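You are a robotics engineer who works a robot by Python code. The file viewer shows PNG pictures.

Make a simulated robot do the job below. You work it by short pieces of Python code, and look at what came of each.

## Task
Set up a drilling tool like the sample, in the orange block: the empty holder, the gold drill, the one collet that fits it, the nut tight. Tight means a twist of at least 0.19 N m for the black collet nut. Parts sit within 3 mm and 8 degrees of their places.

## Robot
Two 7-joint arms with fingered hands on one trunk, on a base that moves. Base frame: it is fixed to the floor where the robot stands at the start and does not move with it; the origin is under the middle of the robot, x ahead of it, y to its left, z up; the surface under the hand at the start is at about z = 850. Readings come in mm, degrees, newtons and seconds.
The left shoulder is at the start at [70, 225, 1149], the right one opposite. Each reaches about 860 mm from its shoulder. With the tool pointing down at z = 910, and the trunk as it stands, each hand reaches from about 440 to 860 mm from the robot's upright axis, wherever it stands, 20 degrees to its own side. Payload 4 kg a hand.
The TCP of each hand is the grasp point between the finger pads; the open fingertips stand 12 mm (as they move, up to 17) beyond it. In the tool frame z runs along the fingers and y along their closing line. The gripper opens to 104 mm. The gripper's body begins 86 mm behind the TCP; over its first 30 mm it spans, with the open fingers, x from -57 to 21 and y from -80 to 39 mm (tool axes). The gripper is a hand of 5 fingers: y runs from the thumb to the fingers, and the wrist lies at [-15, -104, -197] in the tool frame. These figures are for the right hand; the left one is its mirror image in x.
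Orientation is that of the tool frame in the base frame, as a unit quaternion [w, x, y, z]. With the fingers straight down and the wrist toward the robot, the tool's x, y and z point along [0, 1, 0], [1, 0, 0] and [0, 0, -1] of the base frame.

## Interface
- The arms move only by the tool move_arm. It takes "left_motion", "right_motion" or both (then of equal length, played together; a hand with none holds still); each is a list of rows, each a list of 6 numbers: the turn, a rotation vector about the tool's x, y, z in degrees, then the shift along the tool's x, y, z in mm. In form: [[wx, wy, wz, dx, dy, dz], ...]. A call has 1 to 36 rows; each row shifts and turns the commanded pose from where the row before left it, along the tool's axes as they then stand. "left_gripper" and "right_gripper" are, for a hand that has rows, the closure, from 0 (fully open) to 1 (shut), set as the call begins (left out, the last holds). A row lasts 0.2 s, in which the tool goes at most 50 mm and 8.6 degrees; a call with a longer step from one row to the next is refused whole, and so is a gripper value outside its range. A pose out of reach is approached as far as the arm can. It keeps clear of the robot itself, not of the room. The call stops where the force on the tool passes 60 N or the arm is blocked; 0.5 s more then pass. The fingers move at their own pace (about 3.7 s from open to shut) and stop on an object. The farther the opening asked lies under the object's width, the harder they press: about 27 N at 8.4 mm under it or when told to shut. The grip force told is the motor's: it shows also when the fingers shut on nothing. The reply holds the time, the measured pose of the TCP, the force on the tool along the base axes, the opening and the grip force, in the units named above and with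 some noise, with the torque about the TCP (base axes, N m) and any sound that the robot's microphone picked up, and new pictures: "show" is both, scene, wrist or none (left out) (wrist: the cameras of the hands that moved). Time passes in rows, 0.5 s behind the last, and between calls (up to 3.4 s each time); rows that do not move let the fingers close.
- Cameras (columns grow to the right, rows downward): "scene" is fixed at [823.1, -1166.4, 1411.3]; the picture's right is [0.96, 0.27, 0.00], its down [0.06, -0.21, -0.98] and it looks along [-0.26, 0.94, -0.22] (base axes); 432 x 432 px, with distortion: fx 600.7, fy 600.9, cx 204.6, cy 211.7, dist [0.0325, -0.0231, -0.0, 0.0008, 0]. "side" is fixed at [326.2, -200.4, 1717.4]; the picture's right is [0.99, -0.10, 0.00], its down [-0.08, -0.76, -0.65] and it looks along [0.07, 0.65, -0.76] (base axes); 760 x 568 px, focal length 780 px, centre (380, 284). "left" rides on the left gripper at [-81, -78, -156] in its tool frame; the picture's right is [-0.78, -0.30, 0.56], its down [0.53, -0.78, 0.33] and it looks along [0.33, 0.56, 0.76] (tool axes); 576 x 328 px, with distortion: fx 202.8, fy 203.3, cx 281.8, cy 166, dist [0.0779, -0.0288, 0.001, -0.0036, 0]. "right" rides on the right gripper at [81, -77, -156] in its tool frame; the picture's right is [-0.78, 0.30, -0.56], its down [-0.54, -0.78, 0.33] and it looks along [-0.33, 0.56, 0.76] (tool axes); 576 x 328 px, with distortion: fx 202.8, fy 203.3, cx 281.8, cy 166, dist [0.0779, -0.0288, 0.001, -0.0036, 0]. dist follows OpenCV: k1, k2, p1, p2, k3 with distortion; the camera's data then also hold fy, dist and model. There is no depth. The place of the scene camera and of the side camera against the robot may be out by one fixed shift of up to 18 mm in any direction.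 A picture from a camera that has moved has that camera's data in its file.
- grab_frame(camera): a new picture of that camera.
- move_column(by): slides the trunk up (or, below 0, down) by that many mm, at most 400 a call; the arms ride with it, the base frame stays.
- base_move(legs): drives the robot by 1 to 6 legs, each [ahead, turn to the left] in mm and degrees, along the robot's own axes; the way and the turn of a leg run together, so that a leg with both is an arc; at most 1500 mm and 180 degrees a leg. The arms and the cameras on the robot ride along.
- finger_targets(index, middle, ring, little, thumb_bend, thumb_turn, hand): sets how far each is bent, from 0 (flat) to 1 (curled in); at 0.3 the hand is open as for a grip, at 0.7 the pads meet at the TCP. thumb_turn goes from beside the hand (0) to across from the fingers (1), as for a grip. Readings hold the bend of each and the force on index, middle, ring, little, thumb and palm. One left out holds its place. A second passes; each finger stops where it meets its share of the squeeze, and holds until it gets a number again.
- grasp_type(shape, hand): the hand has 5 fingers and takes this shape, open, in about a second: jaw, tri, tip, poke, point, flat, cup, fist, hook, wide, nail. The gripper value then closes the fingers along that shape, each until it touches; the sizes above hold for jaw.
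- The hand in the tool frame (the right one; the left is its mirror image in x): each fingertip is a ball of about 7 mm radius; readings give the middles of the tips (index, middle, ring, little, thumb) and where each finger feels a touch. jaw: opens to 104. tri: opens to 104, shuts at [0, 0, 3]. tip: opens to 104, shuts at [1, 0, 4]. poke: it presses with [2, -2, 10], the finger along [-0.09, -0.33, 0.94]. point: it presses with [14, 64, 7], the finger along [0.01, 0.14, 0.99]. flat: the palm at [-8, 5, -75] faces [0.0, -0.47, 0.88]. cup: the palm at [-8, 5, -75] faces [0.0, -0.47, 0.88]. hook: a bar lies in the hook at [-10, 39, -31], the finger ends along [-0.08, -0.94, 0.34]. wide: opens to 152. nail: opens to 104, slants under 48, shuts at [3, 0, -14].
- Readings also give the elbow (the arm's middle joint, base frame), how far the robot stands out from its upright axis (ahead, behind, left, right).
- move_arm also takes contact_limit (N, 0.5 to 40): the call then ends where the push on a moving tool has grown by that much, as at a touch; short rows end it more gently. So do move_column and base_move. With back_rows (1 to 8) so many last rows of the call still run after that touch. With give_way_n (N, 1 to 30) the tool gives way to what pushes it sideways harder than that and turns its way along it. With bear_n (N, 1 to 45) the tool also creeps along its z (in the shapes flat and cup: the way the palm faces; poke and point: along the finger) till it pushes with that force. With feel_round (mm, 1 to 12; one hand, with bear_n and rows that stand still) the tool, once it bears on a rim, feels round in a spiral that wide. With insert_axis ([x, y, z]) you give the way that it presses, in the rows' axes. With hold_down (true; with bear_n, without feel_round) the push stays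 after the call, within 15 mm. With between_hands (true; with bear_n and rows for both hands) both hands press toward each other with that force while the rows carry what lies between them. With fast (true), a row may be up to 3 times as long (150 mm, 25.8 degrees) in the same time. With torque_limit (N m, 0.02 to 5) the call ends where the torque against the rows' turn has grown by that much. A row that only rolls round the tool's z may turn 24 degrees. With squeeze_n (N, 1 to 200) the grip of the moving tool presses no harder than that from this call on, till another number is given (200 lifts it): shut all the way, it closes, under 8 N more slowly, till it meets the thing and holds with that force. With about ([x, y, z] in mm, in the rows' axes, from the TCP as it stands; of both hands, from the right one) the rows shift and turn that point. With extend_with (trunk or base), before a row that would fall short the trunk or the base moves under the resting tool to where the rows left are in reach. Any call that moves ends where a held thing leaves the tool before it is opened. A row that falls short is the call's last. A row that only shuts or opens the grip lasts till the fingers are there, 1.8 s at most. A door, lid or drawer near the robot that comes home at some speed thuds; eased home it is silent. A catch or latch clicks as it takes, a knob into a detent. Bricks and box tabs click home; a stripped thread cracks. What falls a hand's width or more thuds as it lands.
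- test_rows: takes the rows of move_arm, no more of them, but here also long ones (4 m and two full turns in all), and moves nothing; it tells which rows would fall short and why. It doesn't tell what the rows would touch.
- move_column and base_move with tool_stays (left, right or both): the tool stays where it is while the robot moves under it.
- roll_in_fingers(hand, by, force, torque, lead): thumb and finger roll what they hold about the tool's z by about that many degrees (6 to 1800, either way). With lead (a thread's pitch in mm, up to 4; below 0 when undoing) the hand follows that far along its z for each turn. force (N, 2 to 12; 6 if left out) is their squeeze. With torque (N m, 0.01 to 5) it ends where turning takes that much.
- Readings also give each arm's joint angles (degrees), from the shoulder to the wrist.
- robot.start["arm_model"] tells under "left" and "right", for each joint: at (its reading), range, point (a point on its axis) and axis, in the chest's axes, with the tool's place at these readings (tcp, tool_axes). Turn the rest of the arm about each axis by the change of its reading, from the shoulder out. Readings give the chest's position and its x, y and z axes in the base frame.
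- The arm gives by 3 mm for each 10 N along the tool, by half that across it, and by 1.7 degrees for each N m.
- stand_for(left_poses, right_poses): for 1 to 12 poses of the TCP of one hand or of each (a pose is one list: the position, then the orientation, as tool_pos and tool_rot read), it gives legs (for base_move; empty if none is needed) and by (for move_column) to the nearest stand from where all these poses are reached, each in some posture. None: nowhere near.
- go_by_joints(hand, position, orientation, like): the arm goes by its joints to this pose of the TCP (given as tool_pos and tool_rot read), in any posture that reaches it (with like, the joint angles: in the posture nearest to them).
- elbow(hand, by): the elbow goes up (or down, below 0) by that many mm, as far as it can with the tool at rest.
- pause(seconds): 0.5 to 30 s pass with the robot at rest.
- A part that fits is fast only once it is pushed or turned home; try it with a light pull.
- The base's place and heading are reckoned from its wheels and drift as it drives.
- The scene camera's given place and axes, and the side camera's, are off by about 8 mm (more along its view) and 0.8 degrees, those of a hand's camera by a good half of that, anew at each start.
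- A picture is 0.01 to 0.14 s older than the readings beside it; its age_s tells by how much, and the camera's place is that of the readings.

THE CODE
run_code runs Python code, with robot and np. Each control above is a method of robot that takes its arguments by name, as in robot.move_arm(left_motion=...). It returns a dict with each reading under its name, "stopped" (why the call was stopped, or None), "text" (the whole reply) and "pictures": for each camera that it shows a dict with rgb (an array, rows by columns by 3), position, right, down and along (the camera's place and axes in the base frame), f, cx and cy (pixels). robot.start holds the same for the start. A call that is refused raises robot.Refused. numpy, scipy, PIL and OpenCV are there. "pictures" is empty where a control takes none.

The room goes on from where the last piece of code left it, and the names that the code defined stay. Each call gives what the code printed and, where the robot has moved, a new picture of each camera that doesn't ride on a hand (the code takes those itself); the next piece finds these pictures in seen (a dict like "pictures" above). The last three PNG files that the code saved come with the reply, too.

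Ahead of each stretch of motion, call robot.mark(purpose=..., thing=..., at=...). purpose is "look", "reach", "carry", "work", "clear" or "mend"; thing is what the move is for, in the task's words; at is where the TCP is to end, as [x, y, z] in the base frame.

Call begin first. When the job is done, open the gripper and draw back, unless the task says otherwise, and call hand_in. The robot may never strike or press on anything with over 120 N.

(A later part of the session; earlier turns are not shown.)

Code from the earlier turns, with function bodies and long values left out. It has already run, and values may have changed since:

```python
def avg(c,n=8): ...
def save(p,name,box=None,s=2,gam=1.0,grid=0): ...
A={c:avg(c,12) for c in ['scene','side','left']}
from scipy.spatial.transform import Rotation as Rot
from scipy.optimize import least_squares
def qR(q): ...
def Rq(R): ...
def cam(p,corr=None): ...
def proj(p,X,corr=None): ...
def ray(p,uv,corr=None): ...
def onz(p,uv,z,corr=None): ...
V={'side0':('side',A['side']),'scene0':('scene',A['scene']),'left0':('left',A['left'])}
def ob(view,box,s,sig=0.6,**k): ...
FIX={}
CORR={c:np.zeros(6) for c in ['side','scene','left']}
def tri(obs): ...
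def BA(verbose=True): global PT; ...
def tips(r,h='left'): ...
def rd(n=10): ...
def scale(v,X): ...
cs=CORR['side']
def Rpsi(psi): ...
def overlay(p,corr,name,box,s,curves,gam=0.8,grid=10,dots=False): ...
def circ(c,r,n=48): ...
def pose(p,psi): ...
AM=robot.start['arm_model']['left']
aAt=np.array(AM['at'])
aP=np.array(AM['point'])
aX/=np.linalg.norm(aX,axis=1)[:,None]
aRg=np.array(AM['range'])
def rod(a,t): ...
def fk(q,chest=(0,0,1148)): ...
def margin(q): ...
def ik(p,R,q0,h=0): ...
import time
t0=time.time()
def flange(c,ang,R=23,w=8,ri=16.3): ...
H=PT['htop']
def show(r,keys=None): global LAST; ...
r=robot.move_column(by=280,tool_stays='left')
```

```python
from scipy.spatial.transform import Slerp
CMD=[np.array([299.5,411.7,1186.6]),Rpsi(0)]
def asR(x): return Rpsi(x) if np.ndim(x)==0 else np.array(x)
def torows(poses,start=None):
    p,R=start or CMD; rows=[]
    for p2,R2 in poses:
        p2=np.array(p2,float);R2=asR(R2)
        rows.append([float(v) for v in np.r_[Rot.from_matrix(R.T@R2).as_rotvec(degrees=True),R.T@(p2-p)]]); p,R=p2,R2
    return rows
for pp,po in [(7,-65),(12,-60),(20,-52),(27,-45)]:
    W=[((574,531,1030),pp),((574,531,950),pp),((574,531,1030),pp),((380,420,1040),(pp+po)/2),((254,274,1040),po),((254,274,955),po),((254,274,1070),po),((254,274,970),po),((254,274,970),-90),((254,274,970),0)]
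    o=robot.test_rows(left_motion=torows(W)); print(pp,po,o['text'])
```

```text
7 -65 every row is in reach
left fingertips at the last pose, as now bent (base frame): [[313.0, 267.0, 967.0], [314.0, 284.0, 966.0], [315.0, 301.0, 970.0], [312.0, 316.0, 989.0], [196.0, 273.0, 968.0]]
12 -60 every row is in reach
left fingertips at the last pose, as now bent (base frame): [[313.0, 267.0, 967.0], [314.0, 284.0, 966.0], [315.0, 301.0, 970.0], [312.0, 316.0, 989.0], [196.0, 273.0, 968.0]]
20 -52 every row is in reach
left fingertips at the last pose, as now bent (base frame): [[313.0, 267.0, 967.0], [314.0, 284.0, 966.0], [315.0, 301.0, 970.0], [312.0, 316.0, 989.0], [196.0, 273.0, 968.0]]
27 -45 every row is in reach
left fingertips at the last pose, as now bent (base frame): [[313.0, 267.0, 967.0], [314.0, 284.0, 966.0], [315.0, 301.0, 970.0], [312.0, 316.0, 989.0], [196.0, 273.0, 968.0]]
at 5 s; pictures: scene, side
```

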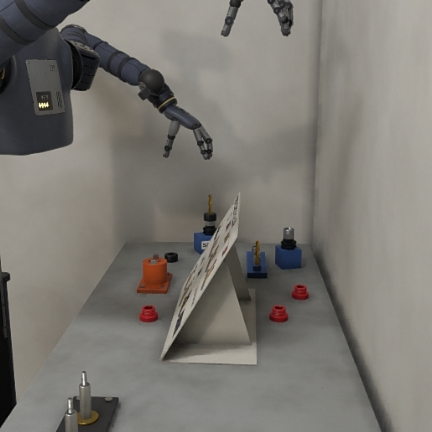

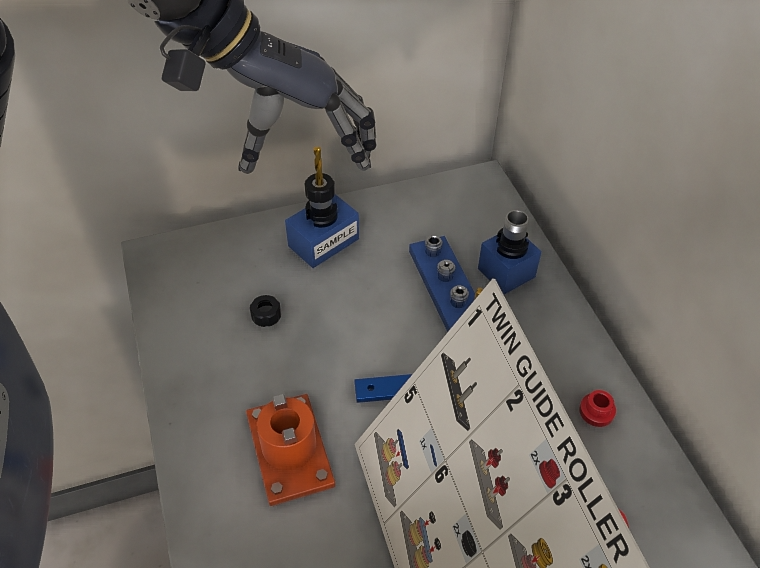

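```python
from scipy.interpolate import BSpline
def path(way,vmax=36,wmax=7.0,n=None,blend=40):
    # rounded polyline through (pos,psi or R) with eased speed
    Ps=[CMD[0]]+[np.array(w[0],float) for w in way]; Rs=[CMD[1]]+[asR(w[1]) for w in way]
    Q=np.array([np.r_[p,Rot.from_matrix(R@Rs[0].T).as_rotvec(degrees=True)*vmax/wmax] for p,R in zip(Ps,Rs)])
    D=[Q[0]]
    for i in range(1,len(Q)-1):
        a=Q[i]-Q[i-1];b=Q[i+1]-Q[i];la=max(np.linalg.norm(a[:3]),1e-6);lb=max(np.linalg.norm(b[:3]),1e-6)
        bl=way[i-1][2] if len(way[i-1])>2 else blend
        s=Q[i]-a*min(bl/la,.5);e=Q[i]+b*min(bl/lb,.5)
        for t in np.linspace(0,1,12): D.append((1-t)**2*s+2*t*(1-t)*Q[i]+t*t*e)
    D.append(Q[-1]);D=np.array(D);d=np.diff(D,axis=0)
    L=np.r_[0,np.cumsum(np.maximum(np.linalg.norm(d[:,:3],axis=1),np.linalg.norm(d[:,3:],axis=1))+1e-9)]
    def prof(n): 
        i=np.arange(n); return np.minimum(1,np.minimum(i+1,n-i)/3)
    if n is None:
        n=1
        while L[-1]>vmax*prof(n).sum(): n+=1
    s=np.cumsum(prof(n));s=s/s[-1]*L[-1]
    X=np.stack([np.interp(s,L,D[:,k]) for k in range(6)],1)
    return [(x[:3],Rot.from_rotvec(x[3:]*wmax/vmax,degrees=True).as_matrix()@Rs[0]) for x in X]
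def run(poses,still=0,**kw):
    rows=torows(poses)+[[0.]*6]*still
    r=robot.move_arm(left_motion=rows,**kw)
    if poses: CMD[:]=[np.array(poses[-1][0],float),asR(poses[-1][1])]
    print('rows',len(rows),'cmd',CMD[0]); show(r); return r
def go(way,vmax=36,wmax=7.0,n=None,still=0,blend=40,**kw): return run(path(way,vmax,wmax,n,blend),still,**kw)
def sync(r=None):
    r=r or LAST; CMD[:]=[np.array(r['left_tool_pos'],float),qR(r['left_tool_rot'])]
robot.mark(purpose='reach',thing='empty holder',at=[574,530,1005])
r=robot.grasp_type(shape='tri',hand='left'); show(r)
r=go([((574,530,1050),22),((574,530,1005),22)],left_gripper=0.38)
V['left1']=('left',avg('left',8));V['side1']=('side',avg('side',8));V['scene1']=('scene',avg('scene',8));R1=r
save(V['left1'][1],'a.png',None,2.4,0.7,20)
```

```text
t 5.5 stop None pos [298.4, 412.0, 1186.5] psi 0.0 z [0.0, 0.0, -1.0]
  F [0.2, -0.5, 0.3] T [-0.02, 0.02, 0.03] w 102.3 gf 0.1 ff [0.0, 0.0, 0.1, 0.0, 0.0, 0.0]
  tips [[-9.6, 57.9, 3.5], [9.5, 59.4, 4.1], [25.3, -7.1, -51.8], [37.5, -8.7, -57.1], [0.4, -58.9, 1.9]] q [64.3, 123.8, -86.1, 143.2, 62.0, -35.1, 35.5] el [-79.3, 511.2, 1502.4] chest [0.1, -0.9, 1427.2]
rows 13 cmd [ 574.  530. 1005.]
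t 8.7 stop None pos [574.0, 529.3, 1005.8] psi 22.0 z [-0.006, -0.001, -1.0]
  F [-0.3, -0.4, -0.2] T [0.01, 0.01, 0.01] w 63.2 gf 0.1 ff [0.0, 0.0, 0.0, 0.1, 0.0, 0.0]
  tips [[-8.4, 39.5, 3.7], [8.3, 39.1, 3.2], [24.9, -6.7, -55.4], [37.2, -8.7, -62.0], [-0.6, -39.9, 2.7]] q [60.4, 66.3, -89.5, 72.8, 52.8, -32.4, 53.5] el [200.4, 517.9, 1355.2] chest [1.0, -0.4, 1428.5]
   {"left joints allow a turn about the tool's z of": [10.0, -100.0]}
at 9 s; pictures: scene, side, a.png
```

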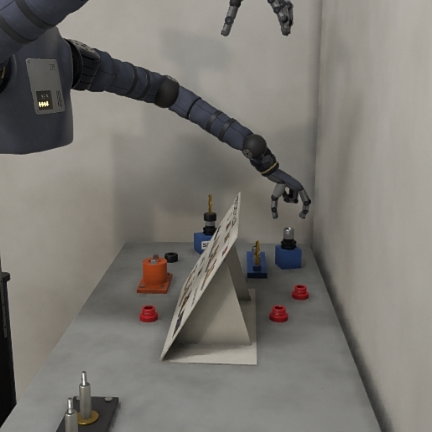

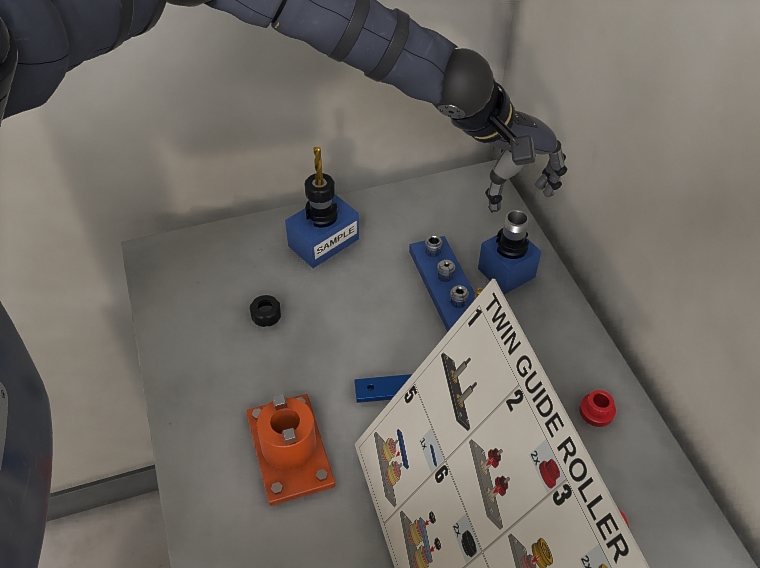

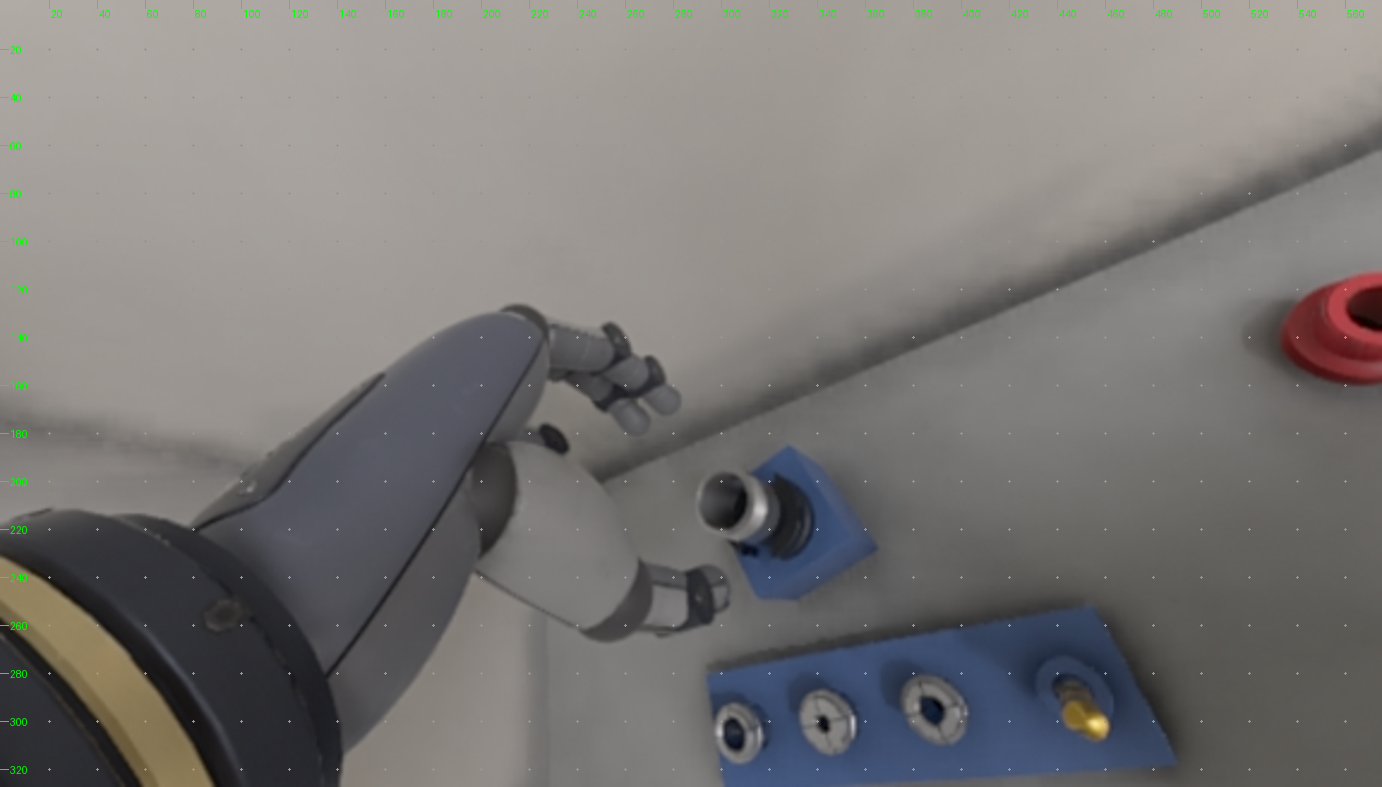

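```python
p=V['left1'][1]; cl=CORR['left']
overlay(p,cl,'a.png',(250,150,375,260),10,[circ(H,16),circ(H,13),flange([H[0],H[1],925],-5,22,7),tips(R1),np.array([PT[k] for k in ['htSW','htSE','htNW','hbSW','hbNW','hbSE']])],0.6,10)
overlay(p,cl,'b.png',(285,240,500,328),7,[np.array([PT[k] for k in ['c1','c2','c3','dtip','rNE','rSE','rSW']])],0.8,10)
overlay(V['side1'][1],cs,'c.png',(475,160,575,260),10,[tips(R1)],0.6,10)
```

```text
at 9 s; pictures: a.png, b.png, c.png
```

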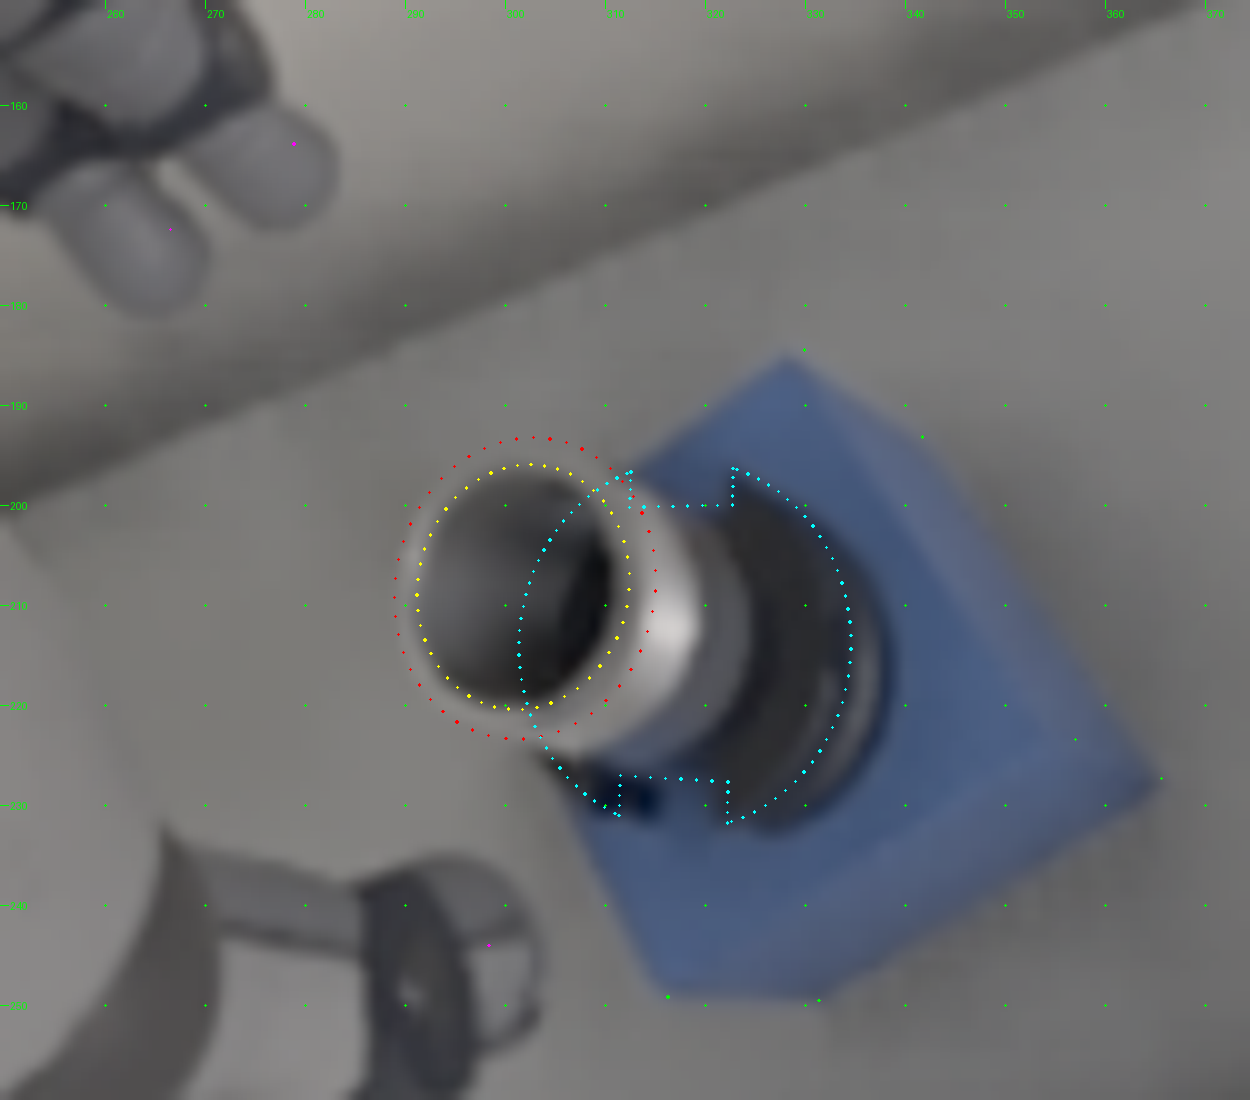

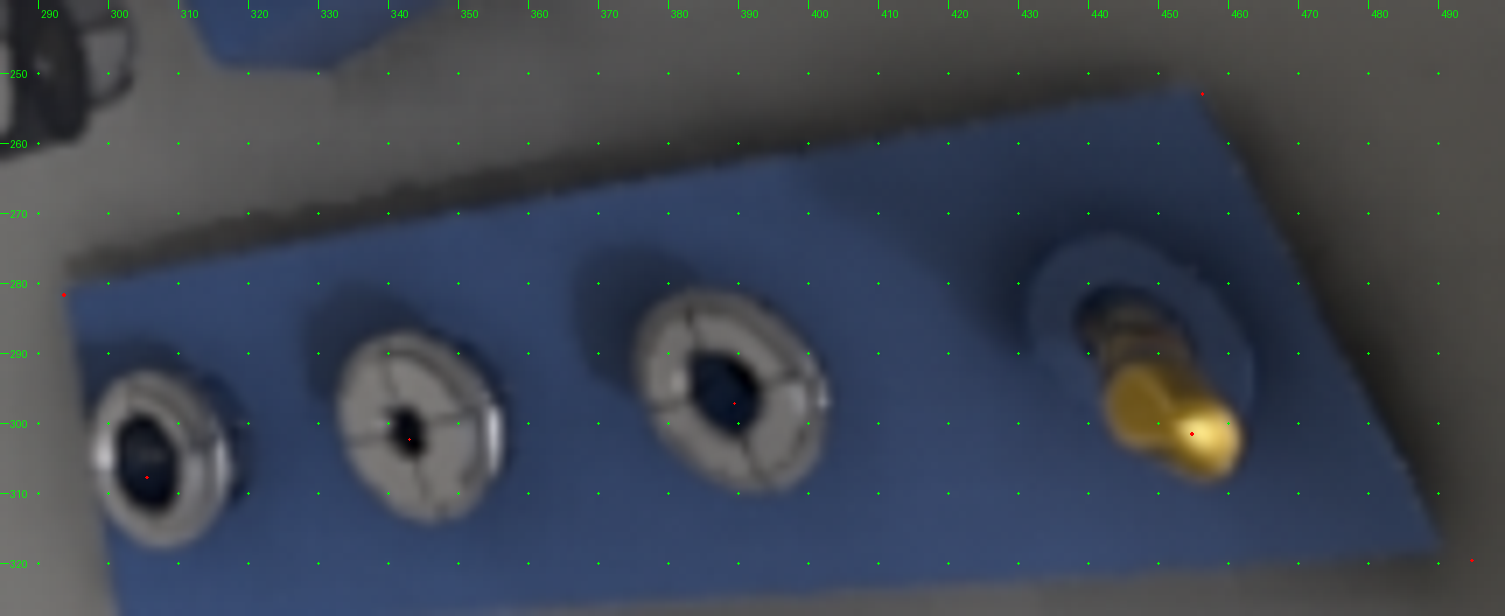

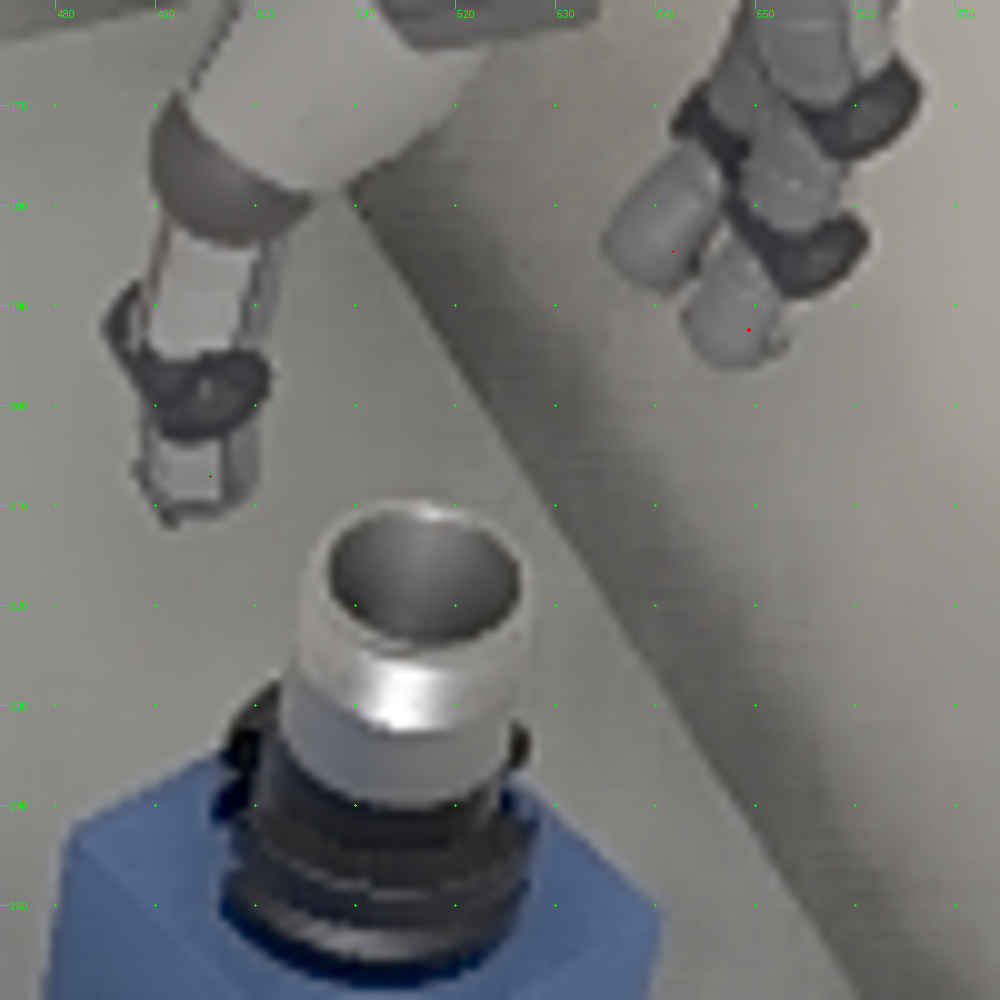

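```python
t1=tips(R1); FIX.update(li1=t1[0],lm1=t1[1],lt1=t1[4])
ob('left1',(250,150),10,htop=(517,587),htSE=(787,353),htNW=(660,996),hbNW=(822,1000),hbSW=(1160,782),htSW=(1062,748))
ob('left1',(250,150),10,sig=1.0,li1=(277,168),lm1=(148,255),lt1=(460,945))
ob('left1',(285,240),7,c1=(147,464),c2=(406,433),c3=(724,392),dtip=(1172,422),rNE=(62,289),rSE=(1192,85),rSW=(1442,550))
ob('side1',(475,160),10,li1=(733,318),lm1=(653,240),lt1=(198,467))
BA()
cs=CORR['side'];cl=CORR['left'];cc=CORR['scene'];H=PT['htop']
p=V['left1'][1]
def px(box,s,X,Y): return np.array([box[0]+X/s-0.5,box[1]+Y/s-0.5])
print('drill boss',onz(p,px((285,240),7,1140,345),880,cl))
overlay(p,cl,'a.png',(280,180,350,250),16,[circ(H,16),circ(H,12.5),flange([H[0],H[1],925],-6,22,7)],0.45,10)
overlay(p,cl,'b.png',(285,240,500,328),7,[circ(PT['c3'],5),circ(PT['c3'],12.5),circ(PT['c2'],3),circ(PT['c1'],7),circ(PT['dtip'],5)],0.7,10)
```

```text
{'side': array([-8.46,  7.18,  2.14,  0.19,  0.14,  0.37]), 'scene': array([-11.01,  -3.32,  -5.66,   0.58,   0.44,  -0.05]), 'left': array([ 1.37, -0.56, -2.33,  0.66,  0.04,  0.02])}
bNW [215.24 316.77 864.5 ] [('side0', [0.3, -0.1]), ('left0', [0.2, 0.3])]
bSE [291.1  226.53 864.36] [('side0', [0.1, -0.0]), ('left0', [0.1, 0.1])]
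bSW [238.11 214.93 863.97] [('side0', [0.0, -0.0]), ('left0', [0.0, 0.0])]
c1 [471.28 566.42 890.91] [('left0', [0.3, 0.1]), ('side0', [0.3, 0.1]), ('left1', [-0.2, 0.2])]
c2 [482.11 517.99 891.79] [('left0', [0.0, -0.0]), ('side0', [0.0, 0.0]), ('left1', [-0.0, 0.0])]
c3 [493.35 469.47 890.96] [('left0', [0.1, 0.2]), ('side0', [0.3, -0.0]), ('left1', [-0.0, 0.1])]
cardB [333.02 269.35 851.59] [('left0', [-0.0, -0.0]), ('side0', [-0.0, 0.0])]
cardT [ 481.65  299.48 1112.52] [('side0', [-0.1, 0.2]), ('left0', [-0.9, -0.4])]
dtip [505.13 417.8  953.06] [('left0', [-0.8, -0.2]), ('side0', [-0.1, 0.4]), ('scene0', [0.2, -0.1]), ('left1', [-0.0, 0.1])]
hbNW [535.52 542.2  850.31] [('left0', [0.4, 0.5]), ('side0', [0.2, 0.2]), ('scene0', [-0.0, -0.5]), ('left1', [-0.2, -0.1])]
hbSE [616.51 519.01 849.81] [('side0', [-0.1, 0.1]), ('scene0', [0.3, -0.2])]
hbSW [564.52 490.68 849.87] [('left0', [0.7, -0.1]), ('side0', [-0.3, -0.2]), ('scene0', [0.2, -0.0]), ('left1', [-0.1, -0.3])]
hole [253.2  271.13 916.02] [('side0', [-0.2, 0.0]), ('left0', [-0.1, -0.2]), ('scene0', [-0.1, 0.1])]
htNW [535.36 542.08 904.73] [('side0', [-0.3, -0.1]), ('scene0', [0.1, -0.1]), ('left1', [0.1, -0.2])]
htSE [615.88 518.41 904.66] [('side0', [-0.1, -0.5]), ('scene0', [0.1, 0.4]), ('left1', [0.3, -0.0])]
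htSW [563.15 487.98 907.31] [('side0', [-0.5, -0.1]), ('scene0', [-0.2, 0.1]), ('left1', [0.1, -0.5])]
htop [575.52 529.21 964.13] [('side0', [-0.3, 0.1]), ('scene0', [0.2, -0.2]), ('left1', [-0.0, -0.1])]
kN [247.91 295.03 925.45] [('side0', [-0.1, 0.1]), ('left0', [-0.1, -0.1]), ('scene0', [0.0, -0.1])]
kS [258.39 248.31 926.12] [('side0', [0.0, 0.1]), ('left0', [-0.1, -0.0]), ('scene0', [-0.3, -0.1])]
nut [225.27 483.16 870.68] [('scene0', [-0.0, 0.0]), ('side0', [0.0, -0.0])]
oNE [277.92 343.2  859.05] [('side0', [-0.1, -0.2]), ('left0', [0.1, -0.1]), ('scene0', [-0.0, 0.2])]
oNW [200.1  325.56 859.08] [('side0', [0.0, -0.0]), ('left0', [0.0, 0.0])]
oSE [306.24 217.66 859.31] [('side0', [0.1, 0.4]), ('left0', [-0.2, 0.3]), ('scene0', [-0.1, -0.6])]
oSW [228.57 200.28 858.12] [('side0', [0.1, -0.1]), ('left0', [-0.0, -0.0]), ('scene0', [-0.3, 0.0])]
rNE [492.9  598.51 865.52] [('left0', [0.0, 0.3]), ('side0', [0.2, -0.1]), ('scene0', [-0.1, -0.0]), ('left1', [0.1, 0.0])]
rNW [438.2  583.72 866.38] [('left0', [-0.6, -0.2]), ('side0', [-0.1, 0.3]), ('scene0', [-0.1, 0.0])]
rSE [536.8  403.26 865.17] [('left0', [0.0, -0.1]), ('scene0', [0.4, 0.0]), ('left1', [-0.0, 0.2])]
rSW [481.79 390.56 863.64] [('left0', [-0.8, 0.1]), ('scene0', [-0.2, 0.3]), ('left1', [0.1, -0.0])]
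stip [ 312.28  613.37 1035.03] [('scene0', [0.1, 0.2]), ('side0', [-0.1, -0.3]), ('left0', [0.3, -0.1])]
strip [359.75 345.75 858.45] [('left0', [0.3, 0.2]), ('side0', [0.2, -0.1])]
lt0 [ 241.2   411.91 1185.4 ] [('side0', [0.9, -0.8]), ('scene0', [0.3, 0.2])]
li0 [ 358.3   405.61 1184.68] [('side0', [-1.7, -0.2]), ('scene0', [-0.5, 0.5])]
rt0 [ 513.     12.1  1207.28] [('scene0', [0.3, 0.1])]
rm0 [ 631.19    1.19 1205.43] [('scene0', [-0.2, -0.2])]
li1 [ 613.75  536.32 1001.87] [('left1', [-0.2, -0.3]), ('side1', [0.0, 0.1])]
lm1 [ 607.12  551.65 1002.39] [('left1', [0.6, -0.6]), ('side1', [0.6, 0.1])]
lt1 [ 537.22  513.78 1003.32] [('left1', [0.2, 1.3]), ('side1', [0.0, -0.1])]
drill boss [503.93 417.85 880.  ]
at 9 s; pictures: a.png, b.png
```

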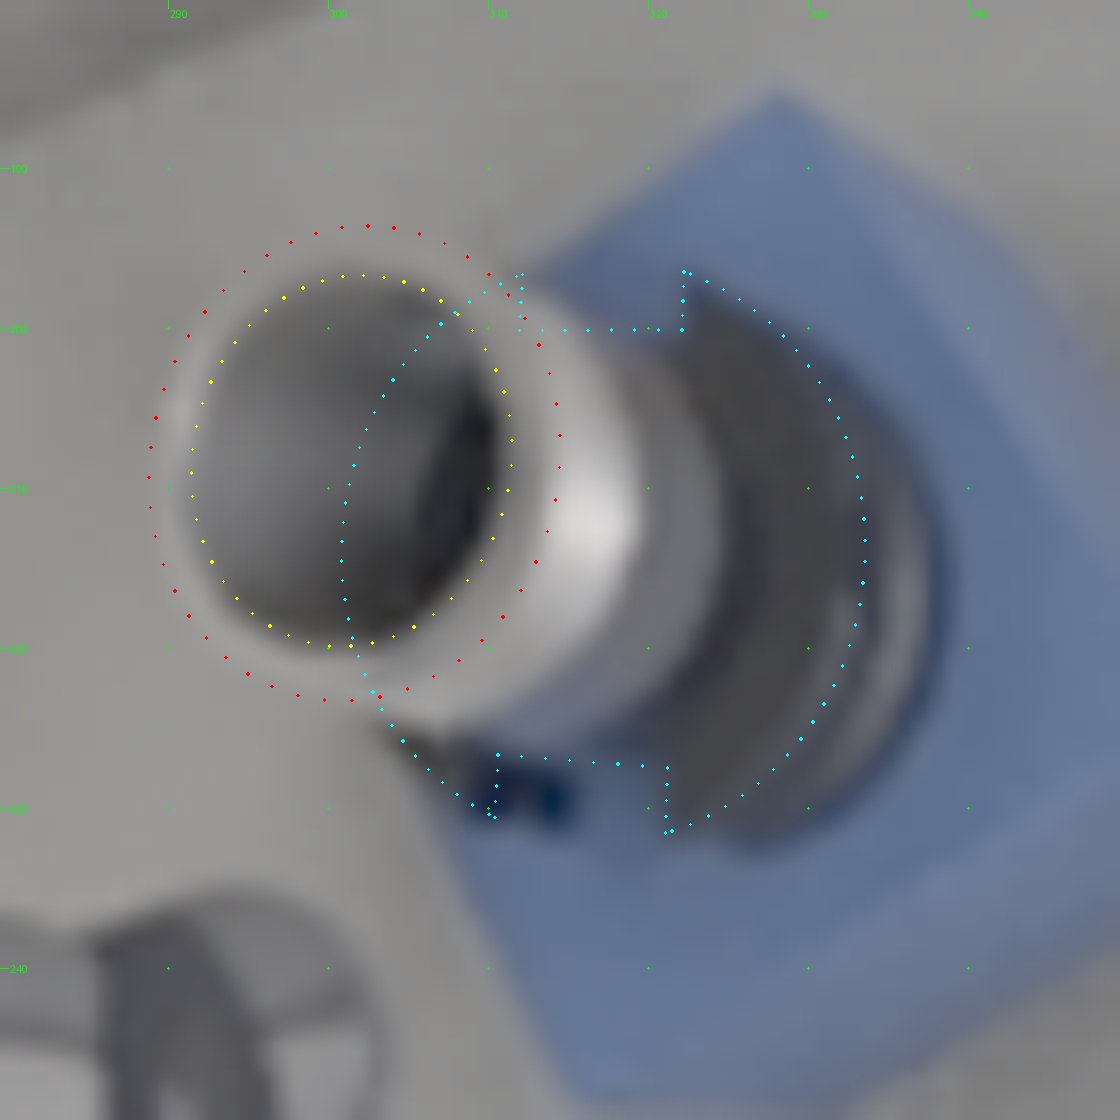

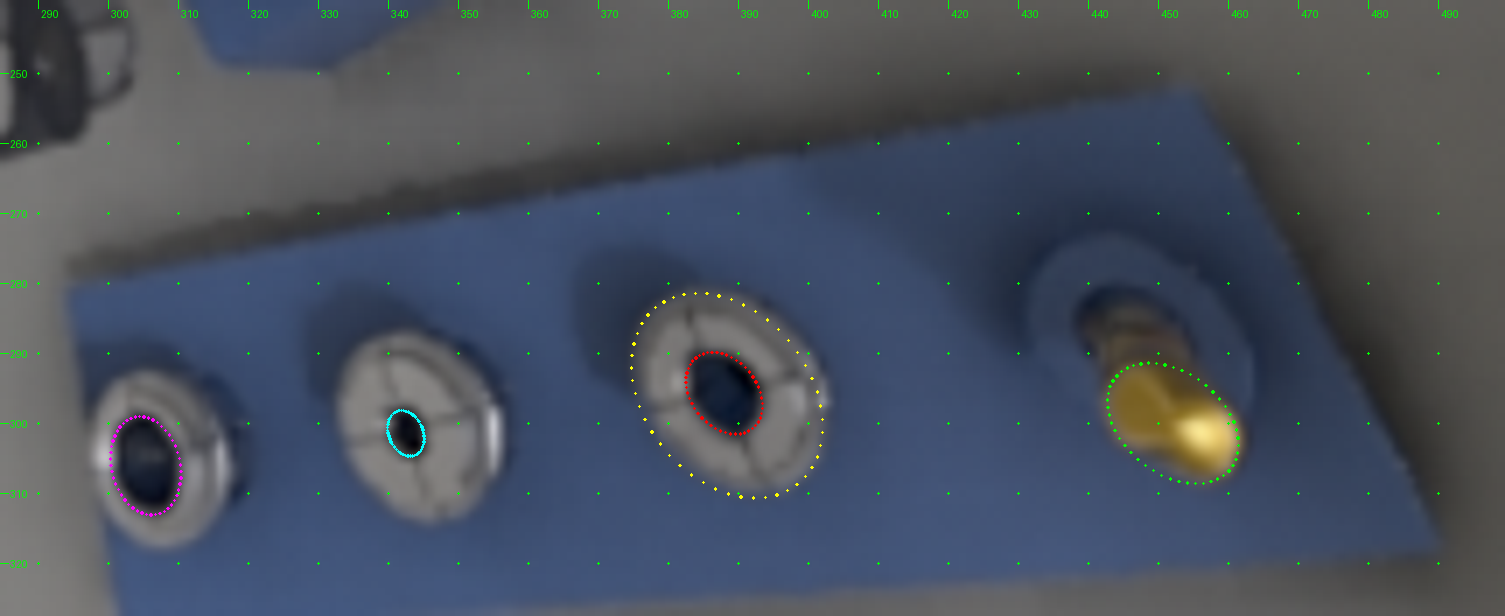

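```python
robot.mark(purpose='reach',thing='empty holder',at=[575,529,949])
r=go([((574.9,529.4,949),22)],vmax=22)
r=run([],still=3,left_gripper=1.0,squeeze_n=20); print(r['text'])
V['left2']=('left',avg('left',8));V['side2']=('side',avg('side',8));R2=r
overlay(V['left2'][1],cl,'a.png',(220,140,370,270),8,[circ(H,16),circ(H,12.5),flange([H[0],H[1],925],-6,22,7),tips(r)],0.5,10)
overlay(V['side2'][1],cs,'b.png',(475,180,575,280),10,[circ(H,12.5),tips(r)],0.6,10)
```

```text
rows 5 cmd [574.9 529.4 949. ]
t 10.1 stop None pos [577.8, 528.4, 950.4] psi 22.0 z [-0.003, -0.001, -1.0]
  F [-0.1, 0.1, 0.2] T [-0.01, 0.02, 0.01] w 63.2 gf 0.0 ff [0.0, 0.0, 0.0, 0.0, 0.1, 0.0]
  tips [[-8.4, 39.5, 3.7], [8.3, 39.1, 3.2], [24.9, -6.7, -55.4], [37.2, -8.7, -62.0], [-0.6, -39.9, 2.7]] q [56.5, 59.9, -92.4, 63.0, 51.1, -25.3, 56.4] el [221.7, 497.4, 1327.0] chest [1.2, -0.5, 1428.4]
   {"left joints allow a turn about the tool's z of": [0.0, -90.0]}
rows 3 cmd [574.9 529.4 949. ]
t 12.7 stop None pos [576.8, 528.3, 948.5] psi 22.0 z [-0.003, -0.001, -1.0]
  F [0.6, -0.6, -0.7] T [-0.02, -0.02, 0.0] w 23.3 gf 13.4 ff [7.1, 6.8, 0.0, 0.0, 13.5, 0.0]
  tips [[-8.4, 17.1, 4.1], [8.6, 16.7, 3.7], [25.3, -7.4, -63.4], [35.9, -6.9, -68.2], [-0.8, -21.7, 2.7]] q [56.4, 60.0, -92.4, 63.2, 50.8, -25.2, 56.6] el [220.3, 500.6, 1329.5] chest [1.3, -0.4, 1428.4]
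   {'left_mean force': [0.17, -0.3, -0.09], 'left_touch': [[-7.0, 12.5, 3.4], [6.8, 12.7, 3.7], None, None, [-0.7, -16.9, 2.4]], 'right_mean force': [-0.13, 0.16, 0.12], "left joints allow a turn about the tool's z of": [0.0, -90.0]}
t: 12.7
left_tool_pos: [576.8, 528.3, 948.5]
left_tool_rot: [-0.001, 0.559, 0.829, -0.001]
left_ft_force: [0.6, -0.6, -0.7]
left_mean force: [0.17, -0.3, -0.09]
left_torque: [-0.02, -0.02, 0.0]
left_grip_width: 23.3
left_gripper_force: 13.4
left_shape: tri
left_bend: [0.62, 0.63, 1.0, 1.0, 0.58, 1.0]
left_finger forces: [7.1, 6.8, 0.0, 0.0, 13.5, 0.0]
left_fingertips: [[-8.4, 17.1, 4.1], [8.6, 16.7, 3.7], [25.3, -7.4, -63.4], [35.9, -6.9, -68.2], [-0.8, -21.7, 2.7]]
left_touch: [[-7.0, 12.5, 3.4], [6.8, 12.7, 3.7], -, -, [-0.7, -16.9, 2.4]]
left_joint angles: [56.4, 60.0, -92.4, 63.2, 50.8, -25.2, 56.6]
left_elbow: [220.3, 500.6, 1329.5]
right_tool_pos: [571.7, 12.4, 1490.1]
right_tool_rot: [0.0, 0.707, 0.707, -0.001]
right_ft_force: [0.2, 0.6, -0.4]
right_mean force: [-0.13, 0.16, 0.12]
right_torque: [-0.01, 0.02, -0.03]
right_grip_width: 103.6
right_gripper_force: 0.1
right_shape: jaw
right_bend: [0.3, 0.3, 0.3, 0.3, 0.3, 0.97]
right_finger forces: [0.0, 0.1, 0.0, 0.1, 0.0, 0.0]
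right_fingertips: [[6.5, 58.2, 3.5], [-10.7, 59.4, 4.3], [-27.7, 59.2, -0.5], [-43.1, 57.1, -19.1], [0.2, -58.8, 2.6]]
right_joint angles: [115.6, 11.8, -78.8, 78.0, -102.8, 96.1, -115.6]
right_elbow: [362.7, -272.2, 1575.2]
left joints allow a turn about the tool's z of: [0.0, -90.0]
trunk travel left (down, up): [-924.0, 16.0]
robot x, y, heading: [-0.8, 2.7, 0.2]
stands out: [648.0, 270.0, 596.0, 344.0]
chest position: [1.3, -0.4, 1428.4]
chest axes: [[1.0, 0.0, -0.0004], [0.0, 1.0, -0.0002], [0.0004, 0.0002, 1.0]]
at 13 s; pictures: scene, side, a.png, b.png
```

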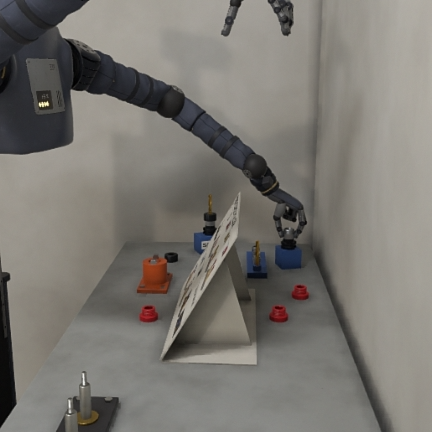

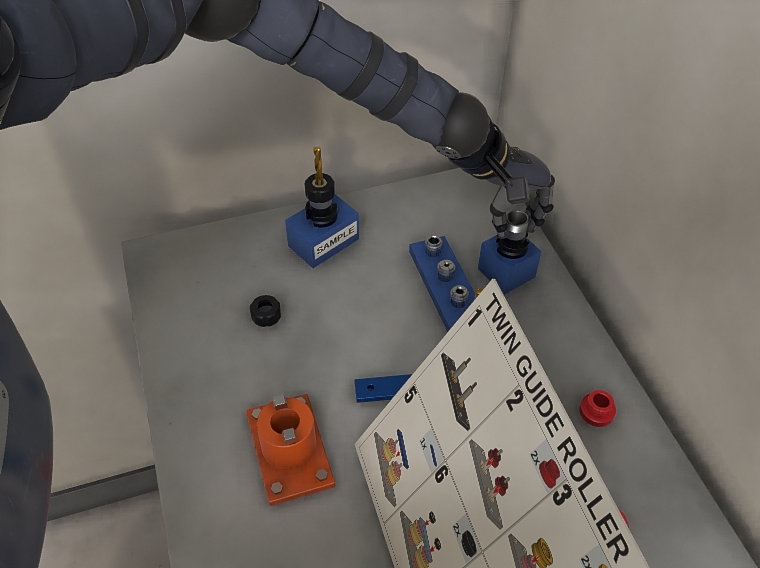

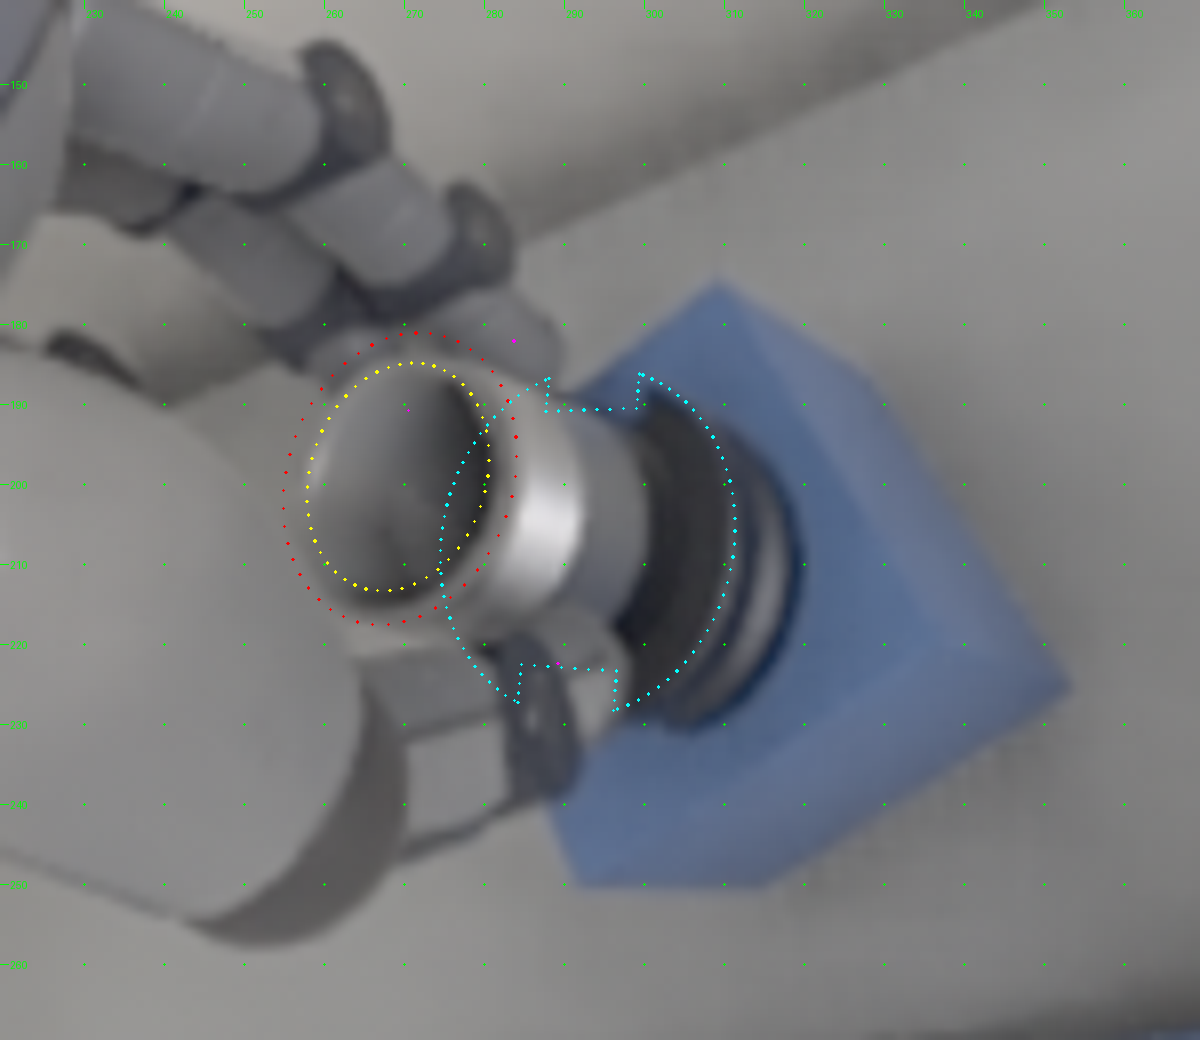

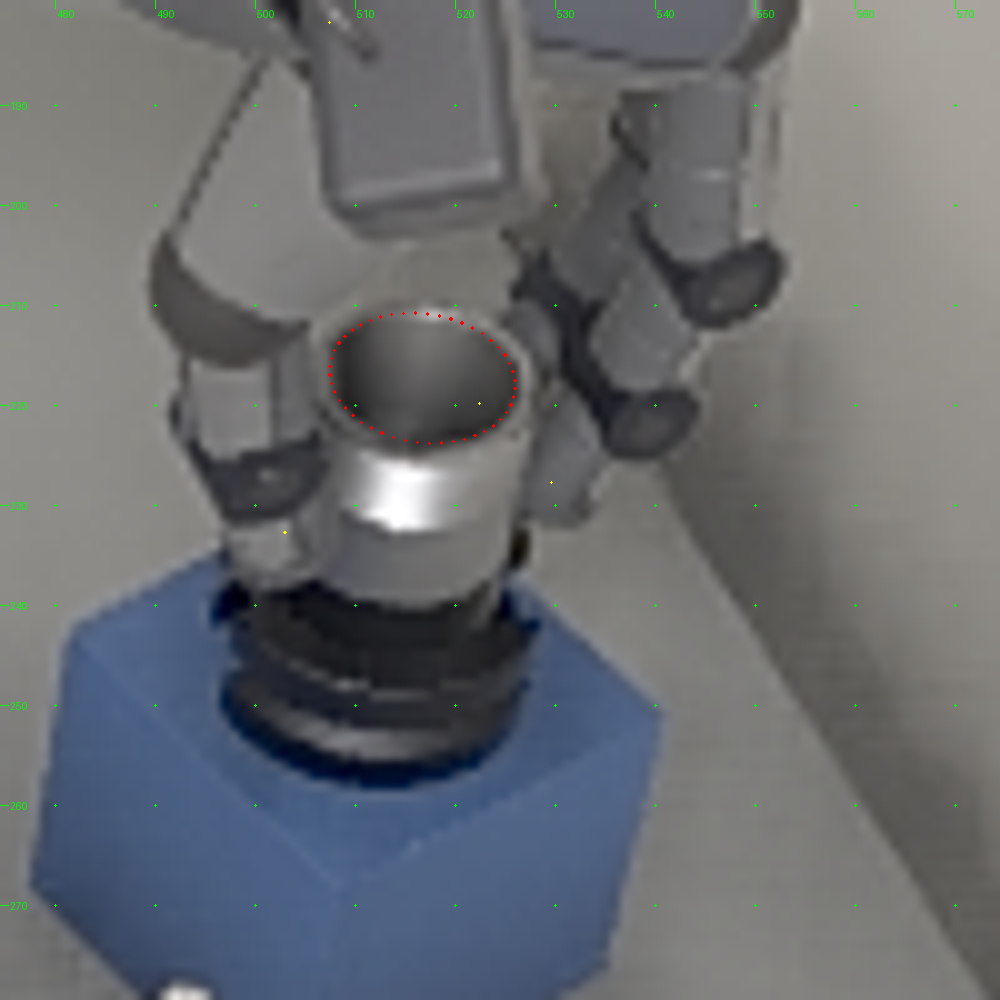

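```python
robot.mark(purpose='carry',thing='empty holder',at=[253,271,1035])
r=go([((574.9,529.4,1040),22)],vmax=20)
def snap(k,cams=('left','side','scene'),n=8):
    for c in cams: V[c+str(k)]=(c,avg(c,n))
    RD[k]=LAST
RD={1:R1,2:R2}
snap(3)
def T(r,x): return np.array(r['left_tool_pos'])+np.array(x)@qR(r['left_tool_rot']).T
def Ti(r,X): return (np.array(X)-np.array(r['left_tool_pos']))@qR(r['left_tool_rot'])
def around(v,X,w,h=None):
    u=proj(V[v][1],np.array(X,float),CORR[V[v][0]]); h=h or w
    return (int(u[0]-w),int(u[1]-h),int(u[0]-w)+2*w,int(u[1]-h)+2*h)
def ov(v,name,X,w,curves,gam=0.6,h=None,s=None):
    b=around(v,X,w,h); s=s or max(1,int(560/max(w,h or 0))); overlay(V[v][1],CORR[V[v][0]],name,b,s,curves,gam,10); print(name,v,b,s); return b,s
h=T(r,[0,-2.5,-15.6])
cv=[circ(h,12.5),flange(h-[0,0,39],-6,22,7),circ(h-[0,0,106],9)]
ov('left3','a.png',h-[0,0,40],65,cv);ov('side3','b.png',h-[0,0,50],55,cv);ov('scene3','c.png',h-[0,0,50],40,cv)
```

```text
rows 7 cmd [ 574.9  529.4 1040. ]
t 15.1 stop None pos [574.4, 528.6, 1040.3] psi 22.0 z [-0.006, -0.001, -1.0]
  F [-0.7, 0.0, -4.7] T [0.01, 0.02, -0.01] w 20.3 gf 20.1 ff [8.9, 9.8, 0.0, 0.0, 17.6, 0.1]
  tips [[-10.5, 15.6, 3.8], [8.6, 16.7, 3.7], [25.6, -5.1, -66.0], [37.2, -5.0, -71.2], [-0.7, -20.6, 3.6]] q [63.7, 69.3, -88.7, 77.4, 54.6, -36.7, 51.5] el [190.4, 527.1, 1371.4] chest [-0.1, 0.8, 1429.4]
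   {'left_touch': [[-7.5, 12.6, 3.8], [8.4, 12.8, 3.9], None, None, [-0.4, -17.2, 3.1]], "left joints allow a turn about the tool's z of": [10.0, -110.0]}
a.png left3 (228, 143, 358, 273) 8
b.png side3 (463, 140, 573, 250) 10
c.png scene3 (247, 174, 327, 254) 14
at 15 s; pictures: scene, side, a.png, b.png, c.png
```

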